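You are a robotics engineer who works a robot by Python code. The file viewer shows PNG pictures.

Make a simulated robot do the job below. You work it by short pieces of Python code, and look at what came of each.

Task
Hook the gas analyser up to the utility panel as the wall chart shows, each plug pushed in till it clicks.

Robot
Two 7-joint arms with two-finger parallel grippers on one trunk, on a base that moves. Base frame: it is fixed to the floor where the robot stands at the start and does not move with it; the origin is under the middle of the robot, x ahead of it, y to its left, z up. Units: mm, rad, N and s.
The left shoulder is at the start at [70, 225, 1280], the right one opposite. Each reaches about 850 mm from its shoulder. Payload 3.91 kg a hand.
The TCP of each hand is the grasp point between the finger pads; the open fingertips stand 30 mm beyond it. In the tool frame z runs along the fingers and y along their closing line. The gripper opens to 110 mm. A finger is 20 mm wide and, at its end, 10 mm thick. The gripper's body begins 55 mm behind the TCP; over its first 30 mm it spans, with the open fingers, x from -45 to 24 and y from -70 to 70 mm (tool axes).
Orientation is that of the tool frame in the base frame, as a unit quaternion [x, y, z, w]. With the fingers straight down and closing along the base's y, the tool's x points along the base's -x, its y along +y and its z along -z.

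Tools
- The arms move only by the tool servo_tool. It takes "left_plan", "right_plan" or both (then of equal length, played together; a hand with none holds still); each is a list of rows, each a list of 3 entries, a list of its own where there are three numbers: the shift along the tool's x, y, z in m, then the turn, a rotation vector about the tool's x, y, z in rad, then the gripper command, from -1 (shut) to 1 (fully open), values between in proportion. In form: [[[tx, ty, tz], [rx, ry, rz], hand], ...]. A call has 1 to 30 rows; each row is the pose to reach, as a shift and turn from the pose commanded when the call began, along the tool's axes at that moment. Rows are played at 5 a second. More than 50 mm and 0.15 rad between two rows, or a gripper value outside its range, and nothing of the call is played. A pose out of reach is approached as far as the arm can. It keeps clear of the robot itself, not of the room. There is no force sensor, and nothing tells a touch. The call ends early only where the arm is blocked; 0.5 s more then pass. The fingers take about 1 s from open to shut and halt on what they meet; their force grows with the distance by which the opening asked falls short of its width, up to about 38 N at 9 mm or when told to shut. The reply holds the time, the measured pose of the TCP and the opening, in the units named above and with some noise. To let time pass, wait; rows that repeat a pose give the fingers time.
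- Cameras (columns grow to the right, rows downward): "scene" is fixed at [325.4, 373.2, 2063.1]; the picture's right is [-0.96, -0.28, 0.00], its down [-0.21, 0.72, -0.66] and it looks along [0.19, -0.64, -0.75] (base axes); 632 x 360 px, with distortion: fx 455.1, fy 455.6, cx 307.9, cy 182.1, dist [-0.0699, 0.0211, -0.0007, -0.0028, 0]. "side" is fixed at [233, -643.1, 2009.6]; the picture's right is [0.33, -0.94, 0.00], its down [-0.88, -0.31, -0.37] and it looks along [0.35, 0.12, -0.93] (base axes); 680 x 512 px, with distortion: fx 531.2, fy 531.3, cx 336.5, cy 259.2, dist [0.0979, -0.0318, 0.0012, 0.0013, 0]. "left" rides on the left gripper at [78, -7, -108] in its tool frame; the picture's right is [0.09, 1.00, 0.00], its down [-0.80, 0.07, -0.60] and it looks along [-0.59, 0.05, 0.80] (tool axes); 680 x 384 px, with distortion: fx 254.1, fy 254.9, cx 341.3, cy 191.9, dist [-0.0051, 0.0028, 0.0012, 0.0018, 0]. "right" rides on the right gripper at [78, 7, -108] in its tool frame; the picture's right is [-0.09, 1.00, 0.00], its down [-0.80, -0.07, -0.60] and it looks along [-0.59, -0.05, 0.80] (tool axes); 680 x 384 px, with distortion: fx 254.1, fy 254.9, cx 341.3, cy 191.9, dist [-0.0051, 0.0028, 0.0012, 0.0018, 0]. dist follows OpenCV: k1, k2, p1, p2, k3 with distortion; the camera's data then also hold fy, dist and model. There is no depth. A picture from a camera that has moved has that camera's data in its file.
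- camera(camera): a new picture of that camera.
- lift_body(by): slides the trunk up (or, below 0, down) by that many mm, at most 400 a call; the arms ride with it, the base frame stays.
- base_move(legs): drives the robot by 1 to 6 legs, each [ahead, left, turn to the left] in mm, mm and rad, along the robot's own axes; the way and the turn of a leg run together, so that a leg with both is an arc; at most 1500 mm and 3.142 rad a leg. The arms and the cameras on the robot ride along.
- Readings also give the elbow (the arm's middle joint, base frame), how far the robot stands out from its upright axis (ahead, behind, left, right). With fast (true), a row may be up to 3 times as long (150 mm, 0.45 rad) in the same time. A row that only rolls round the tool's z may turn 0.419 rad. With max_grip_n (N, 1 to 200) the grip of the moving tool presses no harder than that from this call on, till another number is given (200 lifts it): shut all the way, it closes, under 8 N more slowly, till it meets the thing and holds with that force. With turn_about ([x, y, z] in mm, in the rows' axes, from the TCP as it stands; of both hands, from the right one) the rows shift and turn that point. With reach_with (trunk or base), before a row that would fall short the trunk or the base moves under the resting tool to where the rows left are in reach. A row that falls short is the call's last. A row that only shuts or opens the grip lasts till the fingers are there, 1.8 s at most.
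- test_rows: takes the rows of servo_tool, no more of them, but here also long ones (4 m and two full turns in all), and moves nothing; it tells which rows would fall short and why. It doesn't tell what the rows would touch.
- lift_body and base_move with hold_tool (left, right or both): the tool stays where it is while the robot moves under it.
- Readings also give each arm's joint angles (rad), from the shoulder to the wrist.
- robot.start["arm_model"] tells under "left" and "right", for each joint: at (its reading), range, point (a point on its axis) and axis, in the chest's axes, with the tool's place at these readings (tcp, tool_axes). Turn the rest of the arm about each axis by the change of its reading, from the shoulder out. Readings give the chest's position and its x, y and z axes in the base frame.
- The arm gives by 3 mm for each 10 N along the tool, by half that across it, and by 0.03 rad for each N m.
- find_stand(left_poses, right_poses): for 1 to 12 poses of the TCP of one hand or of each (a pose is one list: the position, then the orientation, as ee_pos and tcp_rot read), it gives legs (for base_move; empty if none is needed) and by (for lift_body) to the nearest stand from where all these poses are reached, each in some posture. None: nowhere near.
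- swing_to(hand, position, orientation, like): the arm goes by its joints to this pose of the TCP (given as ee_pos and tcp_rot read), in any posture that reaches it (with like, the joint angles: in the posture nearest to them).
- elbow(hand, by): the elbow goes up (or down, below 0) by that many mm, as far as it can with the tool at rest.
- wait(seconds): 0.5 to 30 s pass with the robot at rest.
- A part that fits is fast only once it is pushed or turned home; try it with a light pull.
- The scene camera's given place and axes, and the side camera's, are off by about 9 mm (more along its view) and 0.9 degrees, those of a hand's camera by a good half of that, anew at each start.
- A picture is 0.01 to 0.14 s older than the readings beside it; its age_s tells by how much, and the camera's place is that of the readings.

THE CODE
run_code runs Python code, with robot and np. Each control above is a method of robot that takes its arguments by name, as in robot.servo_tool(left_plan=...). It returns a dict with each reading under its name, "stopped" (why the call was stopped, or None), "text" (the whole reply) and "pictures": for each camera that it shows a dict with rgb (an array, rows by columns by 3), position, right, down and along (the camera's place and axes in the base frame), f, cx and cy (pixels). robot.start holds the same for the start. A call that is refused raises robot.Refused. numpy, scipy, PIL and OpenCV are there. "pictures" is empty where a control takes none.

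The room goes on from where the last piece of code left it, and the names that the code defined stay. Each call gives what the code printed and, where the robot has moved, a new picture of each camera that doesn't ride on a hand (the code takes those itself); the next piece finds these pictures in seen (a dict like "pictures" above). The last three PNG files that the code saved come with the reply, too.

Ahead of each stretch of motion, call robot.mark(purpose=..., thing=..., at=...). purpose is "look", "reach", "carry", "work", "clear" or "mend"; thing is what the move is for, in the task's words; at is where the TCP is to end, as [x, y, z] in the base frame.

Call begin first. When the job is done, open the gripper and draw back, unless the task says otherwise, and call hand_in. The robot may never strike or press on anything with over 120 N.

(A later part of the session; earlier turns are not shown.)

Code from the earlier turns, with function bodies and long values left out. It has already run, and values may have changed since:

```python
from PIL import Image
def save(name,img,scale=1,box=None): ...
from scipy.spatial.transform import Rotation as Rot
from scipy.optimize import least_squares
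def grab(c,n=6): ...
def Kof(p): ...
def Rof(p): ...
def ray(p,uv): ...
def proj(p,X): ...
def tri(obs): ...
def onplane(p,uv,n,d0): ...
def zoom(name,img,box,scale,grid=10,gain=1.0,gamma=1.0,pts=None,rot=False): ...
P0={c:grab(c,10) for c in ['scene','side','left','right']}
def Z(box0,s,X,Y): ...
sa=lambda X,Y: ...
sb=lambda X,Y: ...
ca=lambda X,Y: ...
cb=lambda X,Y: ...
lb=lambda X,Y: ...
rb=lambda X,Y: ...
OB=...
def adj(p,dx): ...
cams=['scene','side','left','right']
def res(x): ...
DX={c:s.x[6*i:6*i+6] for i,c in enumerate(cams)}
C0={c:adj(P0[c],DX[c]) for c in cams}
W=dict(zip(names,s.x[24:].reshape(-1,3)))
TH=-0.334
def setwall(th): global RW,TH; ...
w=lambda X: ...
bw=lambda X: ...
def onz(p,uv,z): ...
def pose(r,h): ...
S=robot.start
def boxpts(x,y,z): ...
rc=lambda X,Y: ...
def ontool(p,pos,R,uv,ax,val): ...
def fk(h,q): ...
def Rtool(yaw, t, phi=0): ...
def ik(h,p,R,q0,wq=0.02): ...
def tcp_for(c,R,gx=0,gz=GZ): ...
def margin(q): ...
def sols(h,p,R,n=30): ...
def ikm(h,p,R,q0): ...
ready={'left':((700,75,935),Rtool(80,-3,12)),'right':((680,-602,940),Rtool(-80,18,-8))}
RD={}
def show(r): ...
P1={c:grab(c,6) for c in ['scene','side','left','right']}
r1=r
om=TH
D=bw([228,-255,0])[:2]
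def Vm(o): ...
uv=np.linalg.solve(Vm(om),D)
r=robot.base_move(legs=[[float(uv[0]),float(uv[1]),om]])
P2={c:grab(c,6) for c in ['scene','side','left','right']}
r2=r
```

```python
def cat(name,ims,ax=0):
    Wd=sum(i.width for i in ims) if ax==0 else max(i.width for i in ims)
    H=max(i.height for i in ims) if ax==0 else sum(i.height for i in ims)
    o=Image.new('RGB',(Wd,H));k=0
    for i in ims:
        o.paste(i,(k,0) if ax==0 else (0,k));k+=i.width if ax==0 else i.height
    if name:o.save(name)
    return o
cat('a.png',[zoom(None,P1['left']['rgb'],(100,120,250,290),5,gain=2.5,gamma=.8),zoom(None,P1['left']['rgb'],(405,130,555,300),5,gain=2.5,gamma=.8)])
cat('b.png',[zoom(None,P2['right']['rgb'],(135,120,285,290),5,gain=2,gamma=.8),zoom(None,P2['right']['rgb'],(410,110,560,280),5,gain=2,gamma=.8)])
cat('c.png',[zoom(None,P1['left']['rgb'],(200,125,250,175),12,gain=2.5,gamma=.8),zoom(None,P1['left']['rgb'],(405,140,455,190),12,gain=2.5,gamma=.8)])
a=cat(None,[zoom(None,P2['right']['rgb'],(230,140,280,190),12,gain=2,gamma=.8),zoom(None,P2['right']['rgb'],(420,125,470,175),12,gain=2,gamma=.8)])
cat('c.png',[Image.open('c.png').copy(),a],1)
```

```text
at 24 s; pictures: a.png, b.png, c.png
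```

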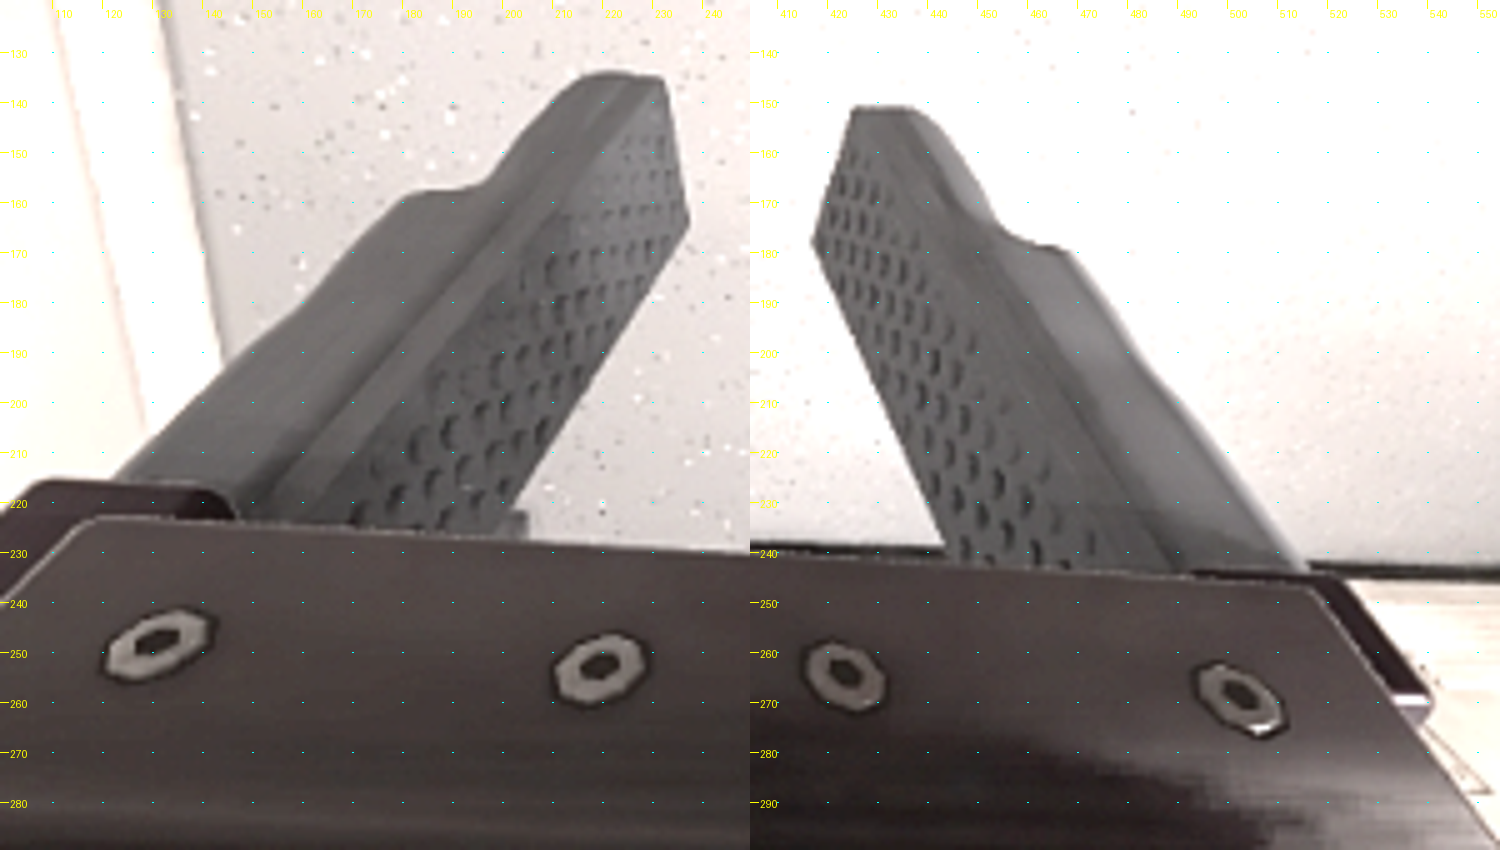

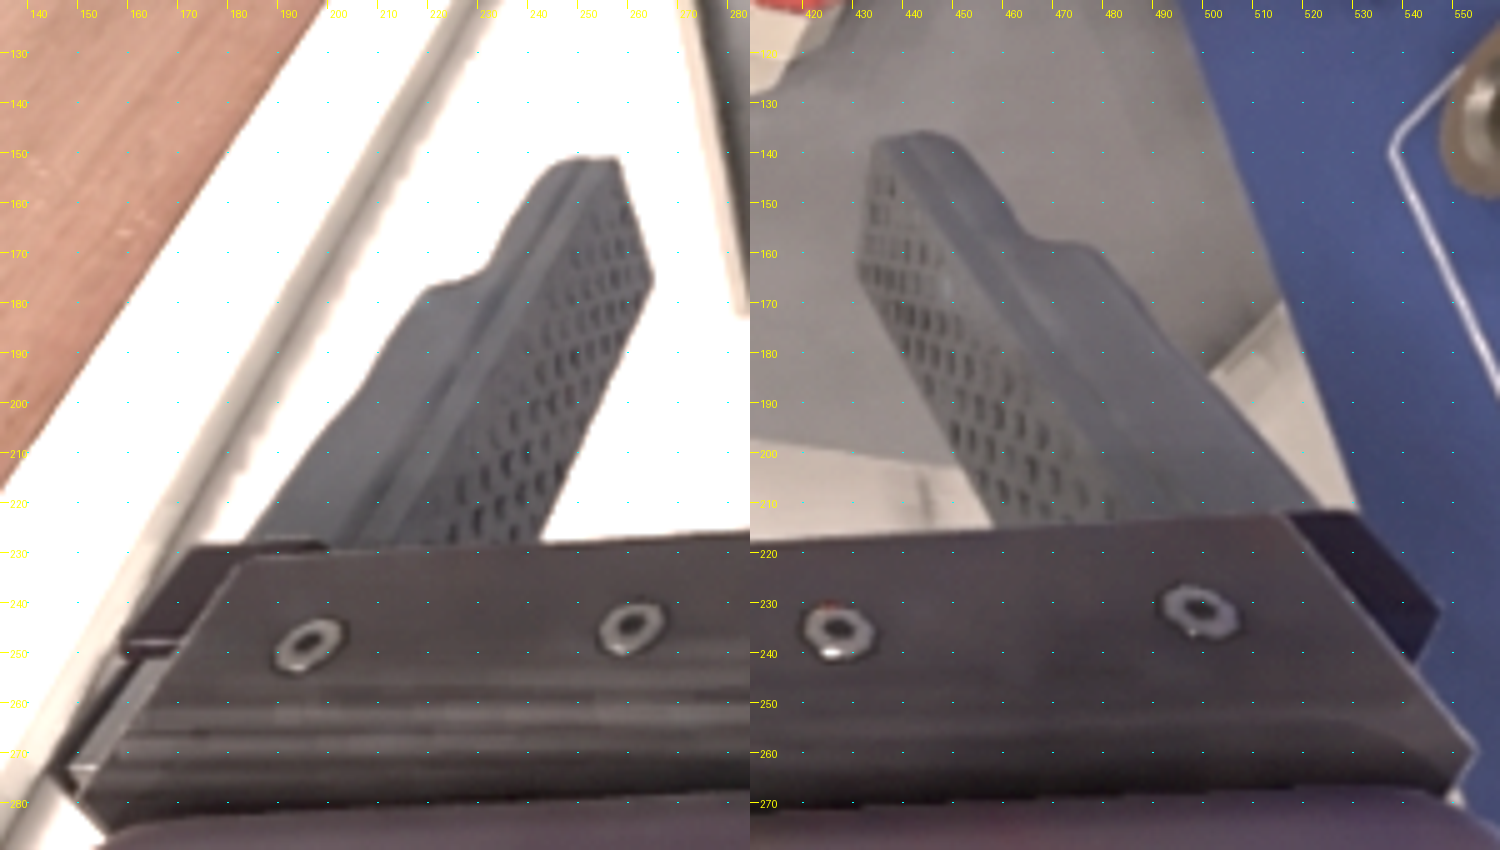

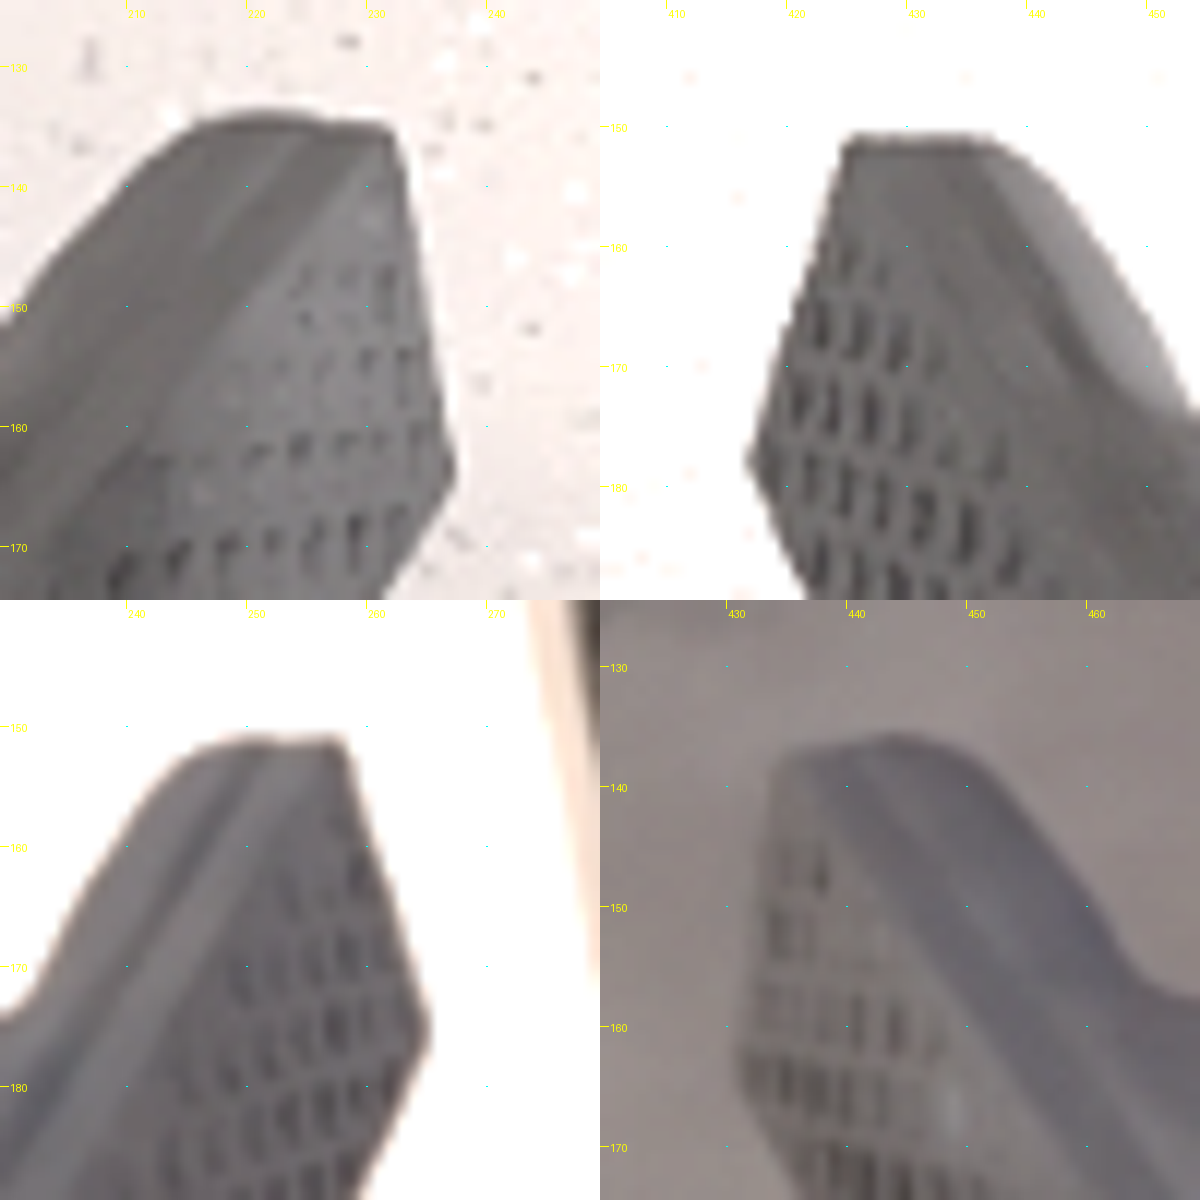

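```python
def darkc(img,uv,rad):
    g=img.astype(float).mean(2);u,v=uv
    for _ in range(3):
        yy,xx=np.mgrid[int(v)-8:int(v)+9,int(u)-8:int(u)+9];m=(xx-u)**2+(yy-v)**2<=rad**2
        G=g[yy,xx];t=(np.percentile(G[m],85)+G[m].min())/2;ww=np.clip(t-G,0,None)*m
        u,v=(ww*xx).sum()/ww.sum(),(ww*yy).sum()/ww.sum()
    return (u,v)
HF={'left':dict(tips=[(232.3,135.0),(237.7,164.3),(424.8,150.7),(416.5,178.2)],scr=[(131.0,247.6),(219.5,252.6),(423.2,264.1),(502.0,268.6)]),
'right':dict(tips=[(258.2,150.8),(265.4,176.0),(434.2,137.0),(430.4,164.0)],scr=[(196.0,248.1),(261.0,244.4),(426.7,235.2),(499.1,231.4)])}
for h,im in(('left',P0['left']['rgb']),('right',P0['right']['rgb'])):
    n=[darkc(im,q,4.5 if h=='left' else 3.8) for q in HF[h]['scr']];print(np.round(n,2));HF[h]['scr']=n
# nominal mounts
def nominal(h):
    sg=-1 if h=='left' else 1
    Rs=[pose(rr,h)[1].T@Rof(PP[h]) for rr,PP in((S,P0),(r1,P1),(r2,P2))]
    return np.array([78,7*sg,-108.]),Rot.from_matrix(Rs).mean().as_matrix()
NM={h:nominal(h) for h in('left','right')};print(NM)
la=lambda X,Y:Z((50,0),7,X,Y);lb2=lambda X,Y:Z((280,0),7,X,Y);rc2=lambda X,Y:Z((270,10),7,X,Y);ra=lambda X,Y:Z((480,20),6,X,Y)
V={'scene':P0['scene'],'side':P0['side'],'left':P0['left'],'right':P0['right'],'right1':P1['right'],'left2':P2['left'],'right2':P2['right']}
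OB2={k:dict(v) for k,v in OB.items() if k not in('MAIN','AUX','VAC','POWER','SAMPLE','VENT','NETA','NETB','CABIN','DATA')}
OB2['pBL']['left2']=la(1046,635);OB2['aBR']=dict(right=rb(711,725),right2=ra(110,431))
OB2['blueL']['left2']=lb2(676,880)
for n,q in dict(redR=(1067,565),blueR=(430,365),yelR=(672,1062),grnR=(234,985)).items(): OB2[n]['right2']=rc2(*q)
OB2.update({'bredL':dict(left=lb(1213,444),side=sa(522,566),scene=ca(349,992),left2=la(1178,722)),
'bblueL':dict(left=lb(1296,287),side=sa(288,762),scene=ca(547,1179),left2=lb2(671,670)),
'byelL':dict(left=lb(1088,286),side=sa(559,829),scene=ca(624,941)),
'bgrnL':dict(left=lb(1122,182),side=sa(437,957),scene=ca(748,1033)),
'bredR':dict(right=rb(741,617),side=sb(437,793),scene=cb(629,622),right2=rc2(1171,343)),
'bblueR':dict(right=rb(762,435),side=sb(310,915),right2=rc2(441,104)),
'byelR':dict(right=rb(467,481),side=sb(583,996),right2=rc2(703,944)),
'bgrnR':dict(right=rb(431,287),side=sb(481,1131),right2=rc2(226,857)),
'pBLc':dict(left2=la(1097,722),left=lb(1212,444)),
'MAIN':dict(left2=la(660,408),left=lb(1112,508)),'AUX':dict(left=lb(1009,477)),'VAC':dict(left=lb(551,344)),'CABIN':dict(left=lb(674,378)),
'NETB':dict(right1=Z((540,190),8,608,538)),'POWER':dict(left=lb(235,246),right=rb(1156,934)),'SAMPLE':dict(left=lb(89,203)),'VENT':dict(right=rb(690,851),right2=ra(507,660))})
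names2=list(OB2);vn=list(V)
def handcam(h,dx):
    p=dict(P0[h]);p['position']=NM[h][0];p['right'],p['down'],p['along']=NM[h][1].T;return adj(p,dx)
camof=lambda v:v.rstrip('0123456789')
SK=dict(MAIN=0,AUX=1,NETA=2,NETB=3,CABIN=4,VAC=5);SK2=dict(POWER=0,SAMPLE=1,DATA=2,VENT=3)
def unpack(x):
    D={c:x[6*i:6*i+6] for i,c in enumerate(cams)};k=24
    N={v:x[k+6*i:k+6*i+6] for i,v in enumerate(vn)};k+=6*len(vn)
    g=x[k:k+16];k+=16
    return D,N,g,x[k:].reshape(-1,3)
def res2(x):
    D,N,g,X=unpack(x);r=[]
    th,af,am,zs,b1,b2,ds,zsh,fx_,fz_,sx,sz,y1,y2=g[:14];r+=list(g[14:])
    Rw=Rot.from_euler('z',th).as_matrix()
    for c in cams: r+=list(D[c]/np.array([6,6,9,.01,.01,.01] if c in('scene','side') else [4,4,6,.007,.007,.007]))
    C={}
    for v in vn:
        r+=list(N[v]/np.array([.6,.6,.6,.001,.001,.001]));C[v]=adj(adj(V[v],N[v]),D[camof(v)])
    for n,Xi in zip(names2,X):
        for v,uv in OB2[n].items(): r+=list((proj(C[v],Xi)-uv)/0.6)
        q=Xi@Rw
        if n in SK: r+=list((q-[am,b1-ds*SK[n],zs])/.2)
        if n in SK2: r+=list((q-[am,b2-ds*SK2[n],zs])/.2)
        if n in('pTL','pTR','pBR','pBL','aTR','aTL','aBL','aBR'): r.append((q[0]-af)/.3)
        if n in('aBRc','aBLc','pBLc','shBR','shBL'): r.append((q[2]-zsh)/1.)
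    r+=[(fx_-9.7)/.4,(fz_-30)/.3]
    for h in('left','right'):
        c=handcam(h,D[h])
        r+=list(((proj(c,[[fx_,-54.9,fz_],[-fx_,-54.9,fz_],[fx_,54.9,fz_],[-fx_,54.9,fz_]])-HF[h]['tips'])/.35).ravel())
        r+=list(((proj(c,[[sx,-y2,sz],[sx,-y1,sz],[sx,y1,sz],[sx,y2,sz]])-HF[h]['scr'])/.2).ravel())
    return np.array(r)
Xi=np.array([W[n] if n in W else tri([(C0.get(v,V[v]),uv) for v,uv in OB2[n].items()])[0] for n in names2])
x0=np.r_[np.concatenate([DX[c] for c in cams]),np.zeros(6*len(vn)),[TH,777,767,943,4,-394,54,845,9.7,30,23,-58,25,46,0,0],Xi.ravel()]
xs=np.r_[np.tile([1,1,1,.002,.002,.002],4+len(vn)),[.002]+[1]*15,np.ones(Xi.size)]
s2=least_squares(res2,x0,x_scale=xs,loss='soft_l1',max_nfev=25)
D,N,g,X=unpack(s2.x);print(D,g,sep='\n');print({v:N[v].round(3) for v in vn})
cov=np.linalg.inv(s2.jac.T@s2.jac);sd=np.sqrt(np.diag(cov));print('sd',sd[12:24],sd[24+6*len(vn):][:14])
setwall(g[0]);W2=dict(zip(names2,X))
C={v:adj(adj(V[v],N[v]),D[camof(v)]) for v in vn}
for n in names2: print(n,w(W2[n]).round(1),[np.round(proj(C[v],W2[n])-uv,1).tolist() for v,uv in OB2[n].items()])
for h in('left','right'): print(h,handcam(h,D[h])['position'])
print(s2.fun[-32:].round(1))
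```

```text
[[131.   247.82]
 [219.38 252.88]
 [423.5  264.03]
 [502.77 268.72]]
[[196.11 248.08]
 [260.82 244.41]
 [427.34 235.27]
 [499.67 231.42]]
{'left': (array([  78.,   -7., -108.]), array([[ 0.087, -0.801, -0.592],
       [ 0.996,  0.07 ,  0.052],
       [ 0.   , -0.594,  0.804]])), 'right': (array([  78.,    7., -108.]), array([[-0.088, -0.801, -0.592],
       [ 0.996, -0.071, -0.053],
       [ 0.001, -0.594,  0.804]]))}
{'scene': array([ 1.155, -1.05 , -0.85 ,  0.004, -0.002, -0.01 ]), 'side': array([-0.741,  1.15 ,  4.39 , -0.002,  0.003, -0.002]), 'left': array([6.144, 0.682, 8.782, 0.003, 0.005, 0.001]), 'right': array([-2.155,  2.632, -5.091,  0.002, -0.003, -0.004])}
[  -0.333  778.151  767.282  942.687    4.332 -395.259   54.264  843.929    9.503   31.269   22.193  -60.439   25.234   45.979    0.       0.   ]
{'scene': array([-0.021,  0.007, -0.04 ,  0.   , -0.   , -0.   ]), 'side': array([-0.059, -0.087, -0.13 , -0.   ,  0.   , -0.   ]), 'left': array([ 0.226, -0.291, -0.231,  0.   ,  0.   ,  0.001]), 'right': array([-0.215, -0.382,  0.055,  0.   , -0.   ,  0.002]), 'right1': array([-0.112, -1.414,  0.309,  0.   , -0.   , -0.   ]), 'left2': array([-2.222, -0.988, -1.388,  0.   , -0.   ,  0.   ]), 'right2': array([ 0.43 , -2.267, -0.046,  0.   ,  0.   ,  0.   ])}
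sd [0.127 1.188 1.686 0.003 0.001 0.001 0.275 1.182 1.653 0.002 0.002 0.001] [0.003 1.796 2.083 2.95  2.368 2.902 0.273 3.26  0.1   2.044 1.518 2.525 0.714 1.296]
redL [769.3  68.4 861. ] [[-0.1, 0.1], [-0.0, 0.2], [-0.3, 0.1]]
blueL [647.6  82.  854.3] [[0.4, -0.1], [-0.0, 0.0], [-0.2, -0.1], [0.1, 0.1]]
yelL [691.5 -22.3 855.3] [[-0.0, 0.3], [0.1, -0.0], [0.1, 0.3]]
grnL [622.1 -18.9 856.7] [[-0.1, 0.3], [0.0, -0.0], [0.0, 0.2]]
redR [ 722.8 -602.7  854.8] [[-0.0, -0.1], [-0.1, 0.0], [0.5, 0.2], [-0.2, 0.1]]
blueR [ 648.8 -591.   852.7] [[0.1, 0.2], [0.5, 0.2], [-0.1, 0.1]]
yelR [ 692.1 -695.8  853.2] [[0.1, 0.2], [0.2, 0.1], [-0.0, -0.0]]
grnR [ 622.5 -694.   852.2] [[-0.2, 0.7], [0.5, -0.1], [0.2, 0.3]]
pTL [ 778.1   31.7 1072.9] [[0.2, -0.1], [0.2, 0.2]]
pTR [ 778.1 -292.9 1074.1] [[-0.0, -0.2], [0.2, -0.1], [-0.0, 0.0]]
pBR [ 778.1 -293.4  856.7] [[0.2, -0.5], [-0.0, -0.1], [-0.0, 0.4]]
pBL [778.2  32.8 857.6] [[0.4, -1.1], [-0.1, -0.5], [-0.1, 0.2], [0.8, -0.2]]
aTR [ 778.1 -593.  1073.4] [[0.3, 0.2], [0.3, 0.2]]
aTL [ 778.1 -357.  1074.1] [[-0.0, -0.2], [-0.1, -0.0]]
aBL [ 778.1 -356.   858.9] [[0.1, -0.0], [-0.1, 0.4]]
aTRc [ 779.5 -602.6 1083.4] [[-0.1, -0.3], [-0.1, -0.2], [0.2, -0.2]]
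aTRb [ 853.1 -604.1 1082.9] [[-0.3, -0.4], [-0.3, -0.5], [-0.1, -0.3]]
aBRc [ 781.6 -603.9  844.2] [[-0.1, 0.2], [0.1, 0.0]]
aBLc [ 781.7 -347.9  844.6] [[-0.2, -0.3], [-0.4, 0.6], [-0.1, -0.4], [-0.4, -0.1]]
aTLc [ 779.9 -347.1 1084.7] [[-0.2, 0.1], [-0.4, 0.3], [-0.3, -0.0]]
pTRc [ 779.7 -303.3 1084.7] [[-0.4, -0.3], [-0.2, -0.2], [-0.3, -0.6]]
shBR [ 854.4 -764.9  842.6] [[-0.2, -0.4], [0.2, -0.2], [-0.4, -0.2]]
shBL [850.8 135.4 845. ] [[0.3, 0.1], [0.3, -0.1]]
shFL [591.6 133.2 843.9] [[0.0, 0.1], [-0.1, -0.1], [0.1, -0.1]]
shFR [ 590.3 -764.3  848.3] [[0.4, -0.1], [0.3, -0.3], [0.4, 0.0]]
aBR [ 778.3 -594.2  855.4] [[-0.1, -0.4], [-0.5, -0.2]]
bredL [769.7  43.  856.6] [[0.4, -0.4], [-0.1, -0.5], [-0.3, 0.4], [-0.1, -0.2]]
bblueL [647.4  56.7 851.8] [[0.2, -0.2], [0.0, 0.3], [0.0, 0.3], [-0.2, -0.0]]
byelL [691.  -48.3 857.3] [[0.4, 0.2], [0.1, 0.3], [0.3, -0.3]]
bgrnL [622.7 -45.8 853.7] [[0.1, -0.2], [-0.0, 0.1], [-0.1, -0.3]]
bredR [ 724.7 -576.8  855.1] [[0.2, 0.0], [0.1, -0.2], [-0.1, 0.1], [-0.1, 0.0]]
bblueR [ 648.8 -565.3  851.6] [[-0.7, -0.4], [0.3, 0.7], [0.3, -0.4]]
byelR [ 692.8 -670.5  852.4] [[-0.2, 0.1], [-0.1, 0.4], [0.2, -0.2]]
bgrnR [ 622.7 -667.1  851.7] [[-0.2, -0.2], [-0.1, 0.4], [0.4, -0.3]]
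pBLc [786.5  45.9 836.4] [[-4.1, 0.0], [1.7, -0.1]]
MAIN [767.2   4.3 942.7] [[-0.1, 0.0], [-0.2, 1.2]]
AUX [767.3 -49.9 942.7] [[-0.1, 1.1]]
VAC [ 767.3 -267.   942.7] [[-0.0, -0.4]]
CABIN [ 767.3 -212.7  942.7] [[-0.2, 0.3]]
NETB [ 767.3 -158.5  942.8] [[-0.1, -1.0]]
POWER [ 766.3 -395.3  942.7] [[0.2, -0.3], [-0.3, 0.0]]
SAMPLE [ 767.3 -449.5  942.7] [[0.3, -0.2]]
VENT [ 767.2 -558.   942.6] [[-0.3, 0.1], [0.1, 0.1]]
left [  72.791   -0.376 -101.342]
right [  79.094    4.937 -113.66 ]
[ 0.6  0.6 -0.3  1.5  1.7 -0.3  0.7 -0.4 -0.8  0.5  0.9 -0.4  0.4  0.6 -1.  -0.8  0.4  0.   2.  -0.  -0.   0.3  0.2  0.5  0.1  0.4 -0.5  0.6 -0.1
 -0.1  0.  -0.9]
at 24 s; pictures: none, as the robot has not moved
```

```python
del OB2['pBLc'];names2=list(OB2)
PRE=('scene','side','left','right','right1')
def rigid(p,e):
    q=dict(p);Rz=Rot.from_euler('z',e[2]).as_matrix();c=np.array([600,-500,0.])
    q['position']=Rz@(p['position']-c)+c+[e[0],e[1],0];q['right'],q['down'],q['along']=(Rz@Rof(p)).T;return q
def res2(x):
    e=x[:3];x=x[3:]
    D,N,g,X=unpack(x);r=list(e/[3,3,.003])
    th,af,am,zs,b1,b2,ds,zsh,fx_,fz_,sx,sz,y1,y2=g[:14];r+=list(g[14:])
    Rw=Rot.from_euler('z',th).as_matrix()
    for c in cams: r+=list(D[c]/np.array([6,6,9,.01,.01,.01] if c in('scene','side') else [4,4,6,.007,.007,.007]))
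    C={}
    for v in vn:
        r+=list(N[v]/np.array([.6,.6,.6,.001,.001,.001]));C[v]=adj(adj(V[v],N[v]),D[camof(v)])
        if v in PRE: C[v]=rigid(C[v],e)
    for n,Xi in zip(names2,X):
        for v,uv in OB2[n].items(): r+=list((proj(C[v],Xi)-uv)/0.6)
        q=Xi@Rw
        if n in SK: r+=list((q-[am,b1-ds*SK[n],zs])/.2)
        if n in SK2: r+=list((q-[am,b2-ds*SK2[n],zs])/.2)
        if n in('pTL','pTR','pBR','pBL','aTR','aTL','aBL','aBR'): r.append((q[0]-af)/.3)
        if n in('aBRc','aBLc','pBLc','shBR','shBL'): r.append((q[2]-zsh)/1.)
    r+=[(fx_-9.7)/.4,(fz_-30)/.3]
    for h in('left','right'):
        c=handcam(h,D[h])
        r+=list(((proj(c,[[fx_,-54.9,fz_],[-fx_,-54.9,fz_],[fx_,54.9,fz_],[-fx_,54.9,fz_]])-HF[h]['tips'])/.35).ravel())
        r+=list(((proj(c,[[sx,-y2,sz],[sx,-y1,sz],[sx,y1,sz],[sx,y2,sz]])-HF[h]['scr'])/.2).ravel())
    res2.C=C
    return np.array(r)
Xi=np.array([W2[n] for n in names2]);x0=np.r_[0,0,0,s2.x[:24+6*len(vn)+16],Xi.ravel()]
xs=np.r_[1,1,.002,np.tile([1,1,1,.002,.002,.002],4+len(vn)),[.002]+[1]*15,np.ones(Xi.size)]
s3=least_squares(res2,x0,x_scale=xs,max_nfev=15)
res2(s3.x);C=res2.C
D,N,g,X=unpack(s3.x[3:]);print(s3.x[:3],D,g,sep='\n');print({v:N[v].round(3) for v in vn})
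setwall(g[0]);W2=dict(zip(names2,X))
for n in names2[:8]+names2[-16:]: print(n,w(W2[n]).round(1))
for h in('left','right'): print(h,handcam(h,D[h])['position'])
# edge-based fitting tools
from scipy.ndimage import map_coordinates, gaussian_filter1d
from scipy.spatial import ConvexHull
def chroma(img,col):
    f=img.astype(float);R,G,B=f[...,0],f[...,1],f[...,2]
    return dict(red=R-(G+B)/2,yel=(R+G)/2-B,blue=B-R,grn=G-(R+B)/2)[col]
def prism(r,L,n=8,x0=None):
    a=np.pi/n+np.arange(n)*2*np.pi/n;Rr=r/np.cos(np.pi/n)
    return np.array([[x,Rr*np.cos(t),Rr*np.sin(t)] for x in(-L/2,L/2) for t in a])
def edge_search(ch,pts,nrm,rng_=3,sign=-1):
    s=np.arange(-rng_-1.5,rng_+1.51,.25);out=[];st=[]
    for p,n in zip(pts,nrm):
        t=np.array([-n[1],n[0]])
        v=np.mean([map_coordinates(ch,[(p[1]+k*t[1]+s*n[1]),(p[0]+k*t[0]+s*n[0])],order=1,mode='nearest') for k in(-.7,0,.7)],0)
        gr=gaussian_filter1d(v,2.5,order=1)*4;gr=gr*sign if sign else abs(gr)
        i=np.argmax(gr[6:-6])+6;dd=gr[i-1]-2*gr[i]+gr[i+1]
        out.append(s[i]+(0.25*np.clip(.5*(gr[i-1]-gr[i+1])/dd,-1,1) if dd<0 else 0));st.append(gr[i])
    return np.array(out),np.array(st)
def hull_samples(cam,Vw,step=1.5):
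    uv=proj(cam,Vw);hv=ConvexHull(uv).vertices;cen=uv.mean(0);S_=[]
    for i,j in zip(hv,np.roll(hv,-1)):
        d=uv[j]-uv[i];l=np.linalg.norm(d)
        if l<3: continue
        n=np.array([d[1],-d[0]])/l;n*=np.sign(n@(uv[i]-cen))
        for t in np.arange(1.2,l-1.1,step)/l: S_.append((i,j,t,n))
    return S_
def fit_hull(views,model,x,sig,its=(4,2.5,1.5),minst=3,mask=None):
    # views: list of (cam,channel); model(x)->vertices in the cams' frame
    x=np.array(x,float);xp=x.copy()
    for rg in its:
        obs=[]
        for k,(cam,ch) in enumerate(views):
            Vw=model(x);Sm=hull_samples(cam,Vw)
            I=np.array([s[0] for s in Sm]);J=np.array([s[1] for s in Sm]);T=np.array([s[2] for s in Sm])[:,None];Nn=np.array([s[3] for s in Sm])
            uv=proj(cam,Vw[I]*(1-T)+Vw[J]*T);o,st=edge_search(ch,uv,Nn,rg)
            ok=(st>max(minst,.25*np.median(st)))&(abs(o)<rg-.1)&(uv[:,1]>2)
            if mask is not None: ok&=mask(k,uv)
            obs.append((cam,I[ok],J[ok],T[ok],Nn[ok],(uv+o[:,None]*Nn)[ok]))
        def f(x):
            Vw=model(x);return np.r_[np.concatenate([((proj(c,Vw[I]*(1-T)+Vw[J]*T)-q)*Nn).sum(1)/.3 for c,I,J,T,Nn,q in obs]),(x-xp)/sig]
        s=least_squares(f,x,loss='cauchy',x_scale=np.minimum(sig,1));x=s.x
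    fit_hull.obs=obs;fit_hull.rms=np.median(abs(s.fun))*.3
    return x
def plugV(x):  # a,b,z,yaw,pitch,roll,r,L  (wall frame) -> base frame
    R=Rot.from_euler('ZYX',x[3:6],degrees=True).as_matrix();return bw(prism(x[6],x[7])@R.T+x[:3])
PL={}
for n,col,vs,yaw,r_ in [('redR','red',['right2','right','side'],-90,11),('blueR','blue',['right2','right','side'],-90,8.5),('yelR','yel',['right2','right','side'],-90,10),('grnR','grn',['right2','right','side'],-90,8.5),('blueL','blue',['left2','left','side','scene'],90,8.5),('redL','red',['left2','left','side','scene'],90,11),('yelL','yel',['left','side','scene'],90,10),('grnL','grn',['left','side','scene'],90,8.5)]:
    x=fit_hull([(C[v],chroma(V[v]['rgb'],col)) for v in vs],plugV,np.r_[w(W2[n]),yaw,0,0,r_,26],np.array([5,5,5,5,3,5,2,3.]));PL[n]=x
    print(n,x.round(1),round(fit_hull.rms,2))
zoom('a.png',V['right2']['rgb'],(270,10,460,195),7,gain=1.8,gamma=.8,pts=np.vstack([proj(C['right2'],plugV(PL[n])) for n in('redR','blueR','yelR','grnR')]))
zoom('b.png',V['left2']['rgb'],(180,80,400,190),6,gain=2,gamma=.8,pts=np.vstack([proj(C['left2'],plugV(PL[n])) for n in('redL','blueL')]))
```

```text
[-1.544  0.101 -0.001]
{'scene': array([ 0.512, -0.011, -1.365,  0.007, -0.002, -0.012]), 'side': array([ 0.005,  1.112,  0.   ,  0.001,  0.002, -0.005]), 'left': array([6.16 , 1.147, 7.443, 0.   , 0.006, 0.001]), 'right': array([-2.396,  3.018, -6.28 , -0.001, -0.001, -0.005])}
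[  -0.33   776.043  763.815  946.934    2.333 -397.072   54.209  847.234    9.491   29.932   23.125  -62.42    24.931   45.424   -0.       0.   ]
{'scene': array([ 0.005, -0.   , -0.006,  0.   , -0.   , -0.   ]), 'side': array([ 0.   ,  0.011,  0.   ,  0.   ,  0.   , -0.   ]), 'left': array([ 0.313, -0.056, -0.242,  0.   ,  0.   ,  0.001]), 'right': array([-0.502,  0.311, -0.197, -0.   , -0.001, -0.   ]), 'right1': array([ 0.124, -0.28 , -0.064,  0.   ,  0.   , -0.   ]), 'left2': array([ 0.068, -0.607, -0.373,  0.   , -0.   ,  0.   ]), 'right2': array([ 0.285, -0.604, -0.433,  0.   ,  0.   ,  0.   ])}
redL [768.1  65.9 865.9]
blueL [646.7  79.9 858.4]
yelL [690.4 -24.4 859.7]
grnL [621.  -20.8 860.9]
redR [ 720.9 -605.5  858. ]
blueR [ 646.9 -593.4  856.2]
yelR [ 689.9 -698.   857.1]
grnR [ 620.5 -695.8  856.2]
bredL [766.2  40.  864.6]
bblueL [646.7  54.5 857.4]
byelL [689.8 -50.4 861.8]
bgrnL [621.6 -47.6 858. ]
bredR [ 722.6 -579.2  859. ]
bblueR [ 647.1 -566.9  857.1]
byelR [ 690.6 -672.5  856.5]
bgrnR [ 620.7 -668.6  856.4]
MAIN [763.8   2.4 946.9]
AUX [763.8 -51.9 946.9]
VAC [ 763.8 -268.7  946.9]
CABIN [ 763.8 -214.5  946.9]
NETB [ 763.8 -160.3  947. ]
POWER [ 763.8 -397.1  946.9]
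SAMPLE [ 763.8 -451.3  946.9]
VENT [ 763.8 -559.7  946.9]
left [  73.213   -0.396 -102.696]
right [  79.51     4.733 -114.846]
redR [ 720.1 -604.4  859.5  -93.5    1.1   -0.7   10.9   23.1] 0.13
blueR [ 646.8 -593.   856.2  -89.7   -0.6   13.4    7.9   24.3] 0.1
yelR [ 690.1 -697.2  856.8  -89.4   -2.2  -10.5    8.9   23.7] 0.15
grnR [ 620.3 -694.2  856.2  -89.    -1.2    6.1    7.9   23.4] 0.15
blueL [646.6  80.4 857.8  90.7   1.   -4.9   8.1  22.5] 0.1
redL [768.6  65.8 862.9  85.1   3.6  -2.4  10.8  22.6] 0.09
yelL [690.2 -24.4 860.2  90.2   0.1  -1.4   8.6  26. ] 0.03
grnL [621.1 -20.8 859.   91.1  -0.7 -12.6   7.7  26. ] 0.07
at 24 s; pictures: a.png, b.png
```

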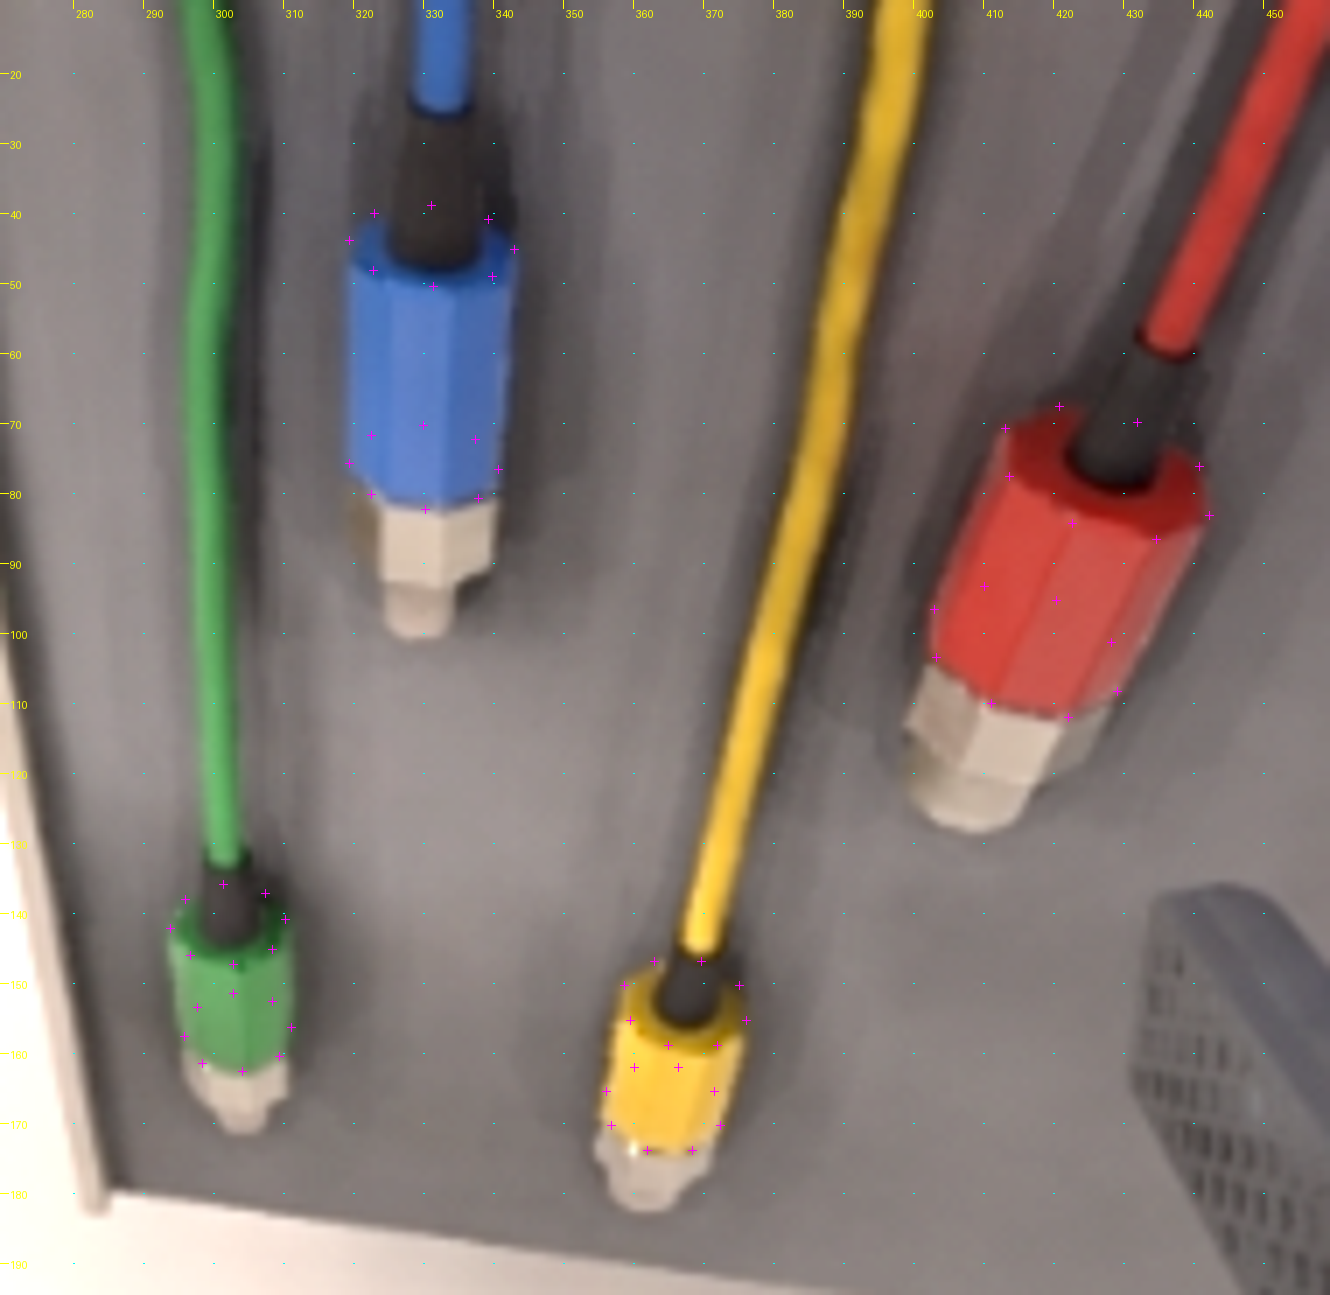

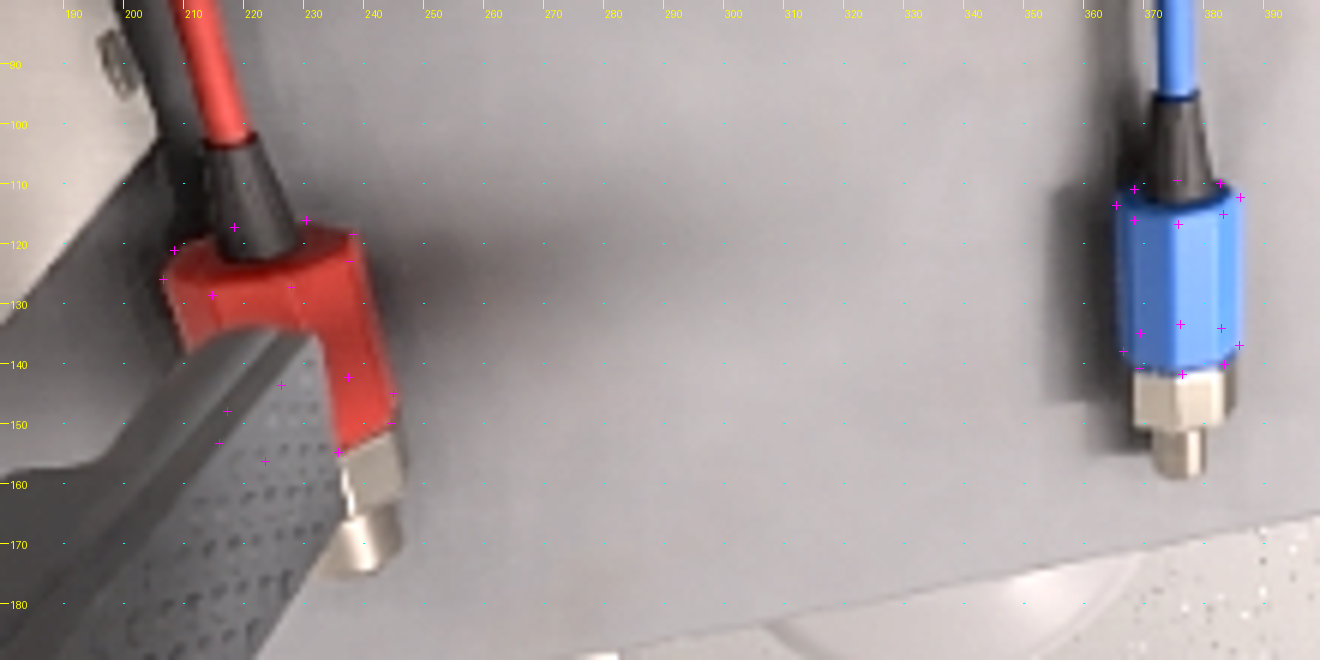

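```python
def boxs(x,y,z,st=5):
    G=[np.linspace(a,b,max(2,int(np.ceil(abs(b-a)/st))+1)) for a,b in(x,y,z)]
    Pn=np.stack(np.meshgrid(*G,indexing='ij'),-1).reshape(-1,3)
    on=np.zeros(len(Pn),bool)
    for k,(a,b) in enumerate((x,y,z)): on|=np.isclose(Pn[:,k],a)|np.isclose(Pn[:,k],b)
    return Pn[on]
def handparts(h,o):
    sg=-1 if h=='left' else 1
    F=np.vstack([boxs((-10,10),(s*o/2,s*(o/2+10)),(1,30),3) for s in(-1,1)]+[boxs((-10,10),(s*o/2,s*(o/2+14)),(-40,1)) for s in(-1,1)]+[boxs((-13,13),(s*o/2,s*(o/2+15)),(-52,-38)) for s in(-1,1)])
    Bd=np.vstack([boxs((-24,24),(-56,56),(-112,-52),3),boxs((-45,-24),(-25,25),(-125,-70))])
    return {'fing':(F,0),'body':(Bd,0),'flange':(np.array([[0,0,z] for z in(-125,-140,-160)],float),37),'wrist':(np.array([[0,0,-190.]]),58),'cam':(np.array([[85,7*sg,-118.],[60,0,-120],[40,0,-120]]),24)}
ZSH=849.
ENV={'shelf':((591,853),(-766,134),(830,ZSH)),'panel':((776.5,853),(-305,42),(ZSH,1088)),'ana':((776.5,853),(-606,-349),(ZSH,1088)),'wall':((850,900),(-900,900),(0,2000)),'side':((0,900),(-900,-845),(0,2000))}
SOCK={n:np.array([763.8,2.333-54.209*i,946.9]) for n,i in SK.items()};SOCK.update({n:np.array([763.8,-397.07-54.209*i,946.9]) for n,i in SK2.items()})
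for n,c in SOCK.items():
    rr=11 if n in('MAIN','AUX','POWER') else 9
    ENV[n]=((c[0],777),(c[1]-rr,c[1]+rr),(c[2]-rr,c[2]+rr))
def sdbox(Pn,b):
    lo=np.array([k[0] for k in b]);hi=np.array([k[1] for k in b]);q=np.maximum(lo-Pn,Pn-hi)
    return np.linalg.norm(np.maximum(q,0),axis=1)+np.minimum(q.max(1),0)
def clear(h,p,R,o,top=4,extra={}):
    out=[]
    for k,(Pn,rad) in handparts(h,o).items():
        Q=p+Pn@R.T
        for e,b in {**ENV,**extra}.items(): out.append((round(float(sdbox(Q,b).min()-rad),1),k,e))
    return sorted(out)[:top]
for yaw,t,phi,gz in [(-93.5,15,-8,26),(-88,15,-8,26),(-88,14,-10,26.5),(-86,14,-10,26.5),(-88,14,-12,27),(-84,14,-8,26)]:
    R=Rtool(yaw,t,phi);print(yaw,t,phi,clear('right',tcp_for([720.1,-604.4,859.7],R,0,gz),R,28))
for yaw,t,phi,gz in [(85,-15,10,26.5),(82,-12,10,26.5),(82,-10,12,27),(82,-18,6,26)]:
    R=Rtool(yaw,t,phi);print(yaw,t,phi,clear('left',tcp_for([768.6,66,860.5],R,0,gz),R,28))
for t in(10,12,14,16,18):
    R=Rtool(0,t);print('ins',t,clear('left',tcp_for(SOCK['AUX']-[21,0,0],R,0,26),R,22))
```

```text
-93.5 15 -8 [(-34.0, 'wrist', 'ana'), (-20.2, 'body', 'ana'), (-8.5, 'flange', 'ana'), (-6.1, 'body', 'VENT')]
-88 15 -8 [(-28.7, 'wrist', 'ana'), (-17.8, 'body', 'ana'), (-3.9, 'flange', 'ana'), (-3.2, 'body', 'VENT')]
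-88 14 -10 [(-36.2, 'wrist', 'ana'), (-22.0, 'body', 'ana'), (-10.4, 'flange', 'ana'), (-4.6, 'body', 'VENT')]
-86 14 -10 [(-34.3, 'wrist', 'ana'), (-21.5, 'body', 'ana'), (-8.8, 'flange', 'ana'), (-2.9, 'body', 'VENT')]
-88 14 -12 [(-43.5, 'wrist', 'ana'), (-26.2, 'body', 'ana'), (-16.7, 'flange', 'ana'), (-4.3, 'body', 'VENT')]
-84 14 -8 [(-25.1, 'wrist', 'ana'), (-17.0, 'body', 'ana'), (-1.9, 'body', 'VENT'), (-0.9, 'flange', 'ana')]
85 -15 10 [(-47.0, 'cam', 'panel'), (-17.7, 'wrist', 'wall'), (-0.8, 'body', 'wall'), (1.5, 'fing', 'shelf')]
82 -12 10 [(-42.9, 'cam', 'panel'), (-19.3, 'wrist', 'wall'), (-2.9, 'body', 'wall'), (1.9, 'fing', 'shelf')]
82 -10 12 [(-47.2, 'cam', 'panel'), (-25.8, 'wrist', 'wall'), (-6.8, 'body', 'wall'), (-2.9, 'wrist', 'panel')]
82 -18 6 [(-34.8, 'cam', 'panel'), (-7.2, 'wrist', 'wall'), (2.1, 'fing', 'shelf'), (4.3, 'body', 'wall')]
ins 10 [(6.1, 'body', 'panel'), (10.5, 'fing', 'AUX'), (23.2, 'fing', 'panel'), (23.4, 'flange', 'panel')]
ins 12 [(9.6, 'body', 'panel'), (10.4, 'fing', 'AUX'), (23.1, 'fing', 'panel'), (24.5, 'fing', 'MAIN')]
ins 14 [(10.3, 'fing', 'AUX'), (13.3, 'body', 'panel'), (23.0, 'fing', 'panel'), (24.5, 'fing', 'MAIN')]
ins 16 [(10.3, 'fing', 'AUX'), (16.9, 'body', 'panel'), (23.0, 'fing', 'panel'), (24.5, 'fing', 'MAIN')]
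ins 18 [(10.3, 'fing', 'AUX'), (20.6, 'body', 'panel'), (23.0, 'fing', 'panel'), (24.5, 'fing', 'MAIN')]
at 24 s; pictures: none, as the robot has not moved
```

```python
def wpose(r,h):
    p,R=pose(r,h);return w(p),RW.T@R
for h in('left','right'): print(h,clear(h,*wpose(r2,h),110))
for yaw,t,phi,gz in [(-93.5,15,8,26),(-88,15,8,26),(-88,14,10,26.5),(-86,14,10,26.5),(-88,14,12,27),(-84,14,8,26),(-86,12,10,26)]:
    R=Rtool(yaw,t,phi);print(yaw,t,phi,clear('right',tcp_for([720.1,-604.4,859.7],R,0,gz),R,28))
for yaw,t,phi,gz in [(85,-15,-10,26.5),(82,-12,-10,26.5),(82,-10,-12,27),(82,-18,-6,26),(82,-10,-15,27.5),(80,-20,-12,27.5),(80,-5,-15,27)]:
    R=Rtool(yaw,t,phi);print(yaw,t,phi,clear('left',tcp_for([768.6,66,860.5],R,0,gz),R,28))
```

```text
left [(-1.9, 'body', 'panel'), (-0.7, 'fing', 'panel'), (13.2, 'wrist', 'panel'), (13.9, 'flange', 'panel')]
right [(28.9, 'fing', 'VENT'), (30.3, 'fing', 'ana'), (36.9, 'body', 'ana'), (47.0, 'wrist', 'ana')]
-93.5 15 8 [(-3.8, 'body', 'VENT'), (1.0, 'fing', 'shelf'), (8.0, 'body', 'ana'), (23.6, 'fing', 'VENT')]
-88 15 8 [(-0.4, 'body', 'VENT'), (1.0, 'fing', 'shelf'), (12.1, 'body', 'ana'), (26.4, 'fing', 'VENT')]
-88 14 10 [(0.8, 'fing', 'shelf'), (2.3, 'body', 'VENT'), (15.0, 'body', 'ana'), (29.1, 'fing', 'VENT')]
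-86 14 10 [(0.8, 'fing', 'shelf'), (3.6, 'body', 'VENT'), (15.3, 'body', 'ana'), (30.0, 'fing', 'VENT')]
-88 14 12 [(0.5, 'fing', 'shelf'), (5.2, 'body', 'VENT'), (17.9, 'body', 'ana'), (31.5, 'fing', 'VENT')]
-84 14 8 [(1.1, 'fing', 'shelf'), (1.9, 'body', 'VENT'), (12.1, 'body', 'ana'), (28.7, 'fing', 'VENT')]
-86 12 10 [(0.6, 'fing', 'shelf'), (3.6, 'body', 'VENT'), (15.1, 'body', 'ana'), (30.3, 'fing', 'VENT')]
85 -15 -10 [(1.5, 'fing', 'shelf'), (8.9, 'cam', 'panel'), (11.4, 'fing', 'panel'), (17.6, 'body', 'panel')]
82 -12 -10 [(1.9, 'fing', 'shelf'), (10.3, 'fing', 'panel'), (11.2, 'body', 'panel'), (11.8, 'cam', 'panel')]
82 -10 -12 [(1.9, 'fing', 'shelf'), (8.9, 'body', 'panel'), (10.4, 'fing', 'panel'), (17.7, 'cam', 'panel')]
82 -18 -6 [(-1.0, 'cam', 'panel'), (2.1, 'fing', 'shelf'), (10.0, 'fing', 'panel'), (18.7, 'body', 'panel')]
82 -10 -15 [(1.2, 'fing', 'shelf'), (9.7, 'body', 'panel'), (10.6, 'fing', 'panel'), (25.8, 'cam', 'panel')]
80 -20 -12 [(0.9, 'fing', 'shelf'), (9.9, 'fing', 'panel'), (16.3, 'cam', 'panel'), (22.0, 'body', 'panel')]
80 -5 -15 [(1.5, 'body', 'panel'), (1.6, 'fing', 'shelf'), (9.8, 'fing', 'panel'), (21.4, 'wrist', 'panel')]
at 24 s; pictures: none, as the robot has not moved
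```

```python
from scipy.interpolate import PchipInterpolator
CMD={h:wpose(r2,h) for h in('left','right')}   # commanded poses, wall frame
GR={'left':110.,'right':110.}
def mkpath(h,wps,n,ease=True):
    """wps: [(c,R)] of a point 26 mm beyond the TCP; returns n TCP poses on a smooth path from the commanded pose"""
    p0,R0=CMD[h];off=np.array([0,0,26.])
    Pn=np.array([p0+R0@off]+[p+R@off for p,R in wps]);Rv=np.array([np.zeros(3)]+[Rot.from_matrix(R@R0.T).as_rotvec() for p,R in wps])
    d=np.sqrt(np.linalg.norm(np.diff(Pn,axis=0),axis=1)**2+(170*np.linalg.norm(np.diff(Rv,axis=0),axis=1))**2)+1e-6
    s=np.r_[0,np.cumsum(d)]/d.sum();F=PchipInterpolator(s,np.c_[Pn,Rv])
    u=np.arange(1,n+1)/n
    if ease:
        k=min(.3,3/n);vv=np.minimum(1,np.minimum((u-.5/n)/k,(1-u+.5/n)/(1.3*k)));u=np.cumsum(vv)/vv.sum()
    out=[]
    for y in F(u):
        R=Rot.from_rotvec(y[3:]).as_matrix()@R0;out.append((y[:3]-R@off,R))
    return out
def rows(h,path,ops):
    p0,R0=CMD[h]
    if np.isscalar(ops): ops=[ops]*len(path)
    return [[((p-p0)@R0/1000).tolist(),Rot.from_matrix(R0.T@R).as_rotvec().tolist(),float(np.clip(o/55-1,-1,1))] for (p,R),o in zip(path,ops)]
def check(h,path,ops,lag=5,o0=None,extra={}):
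    if np.isscalar(ops): ops=[ops]*len(path)
    O=[GR[h] if o0 is None else o0]*lag+list(ops);prev=CMD[h];ms=mr=0;L=[]
    for i,(p,R) in enumerate(path):
        ms=max(ms,np.linalg.norm(p-prev[0]));mr=max(mr,Rot.from_matrix(R@prev[1].T).magnitude());prev=(p,R)
        L.append(clear(h,p,R,max(max(O[i:i+lag+1]),16),1,extra)[0])
    print(h,'step',round(ms,1),round(mr,3),[f'{c}:{a[0]}/{b}' for c,a,b in L])
LOG=[]
def run(plans,**kw):
    a={h+'_plan':rows(h,*pl) for h,pl in plans.items()}
    r=robot.servo_tool(**a,**kw)
    for h,(path,ops) in plans.items():
        CMD[h]=path[-1];GR[h]=ops if np.isscalar(ops) else ops[-1]
    print('stopped:',r['stopped'],'clock',r['clock'])
    if r['stopped']: print(r['text'])
    for h in('left','right'):
        p,R=wpose(r,h);print(' ',h,p.round(1),'err',(p-CMD[h][0]).round(1),(Rot.from_matrix(R@CMD[h][1].T).as_rotvec()*1000).round(0),'grip',r[h+'_grip_width'],'q',r[h+'_joint angles'])
    LOG.append((r,dict(CMD)));return r
def test(plans): print(robot.test_rows(**{h+'_plan':rows(h,*pl) for h,pl in plans.items()})['text'])
def G(c,R,up=0,gz=26.5,gx=0): return (tcp_for(c,R,gx,gz+up),R)
RL0=Rtool(82,-12,-11);RR0=Rtool(-86,14,11)
pL=mkpath('left',[G((702,73,928),Rtool(80,-7,-2)),G((730,72,908),Rtool(81,-11,-10)),G((768.6,67,860.5),RL0,24)],16)
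pR=mkpath('right',[G((688,-606,915),Rtool(-84,15,6)),G((720.1,-605,859.7),RR0,24)],16)
plans={'left':(pL,30),'right':(pR,30)}
for h in plans: check(h,*plans[h],lag=7)
test(plans)
print([onz(C['right2'],q,852).round(1) for q in [(392,40),(387,70),(381,95),(376,115)]])
```

```text
left step 9.9 0.06 ['-0.7:b/panel', '2.3:f/panel', '6.5:f/panel', '11.2:f/panel', '14.5:f/panel', '15.0:f/panel', '11.9:f/panel', '23.2:b/panel', '19.5:b/panel', '16.6:b/panel', '16.0:b/panel', '16.7:b/panel', '16.3:f/panel', '16.5:f/panel', '16.7:f/panel', '16.7:f/panel']
right step 7.5 0.044 ['28.8:f/VENT', '28.5:f/VENT', '27.5:f/VENT', '26.1:f/VENT', '24.4:f/VENT', '22.4:f/VENT', '20.3:f/VENT', '41.8:b/ana', '39.9:b/ana', '37.4:b/ana', '33.4:b/VENT', '27.1:b/VENT', '20.8:b/VENT', '15.9:b/VENT', '12.9:b/VENT', '11.9:b/VENT']
every row is in reach
[array([ 689.4, -574.2,  852. ]), array([ 690.8, -596.2,  852. ]), array([ 690.6, -618.5,  852. ]), array([ 690.3, -639.5,  852. ])]
at 24 s; pictures: scene, side
```

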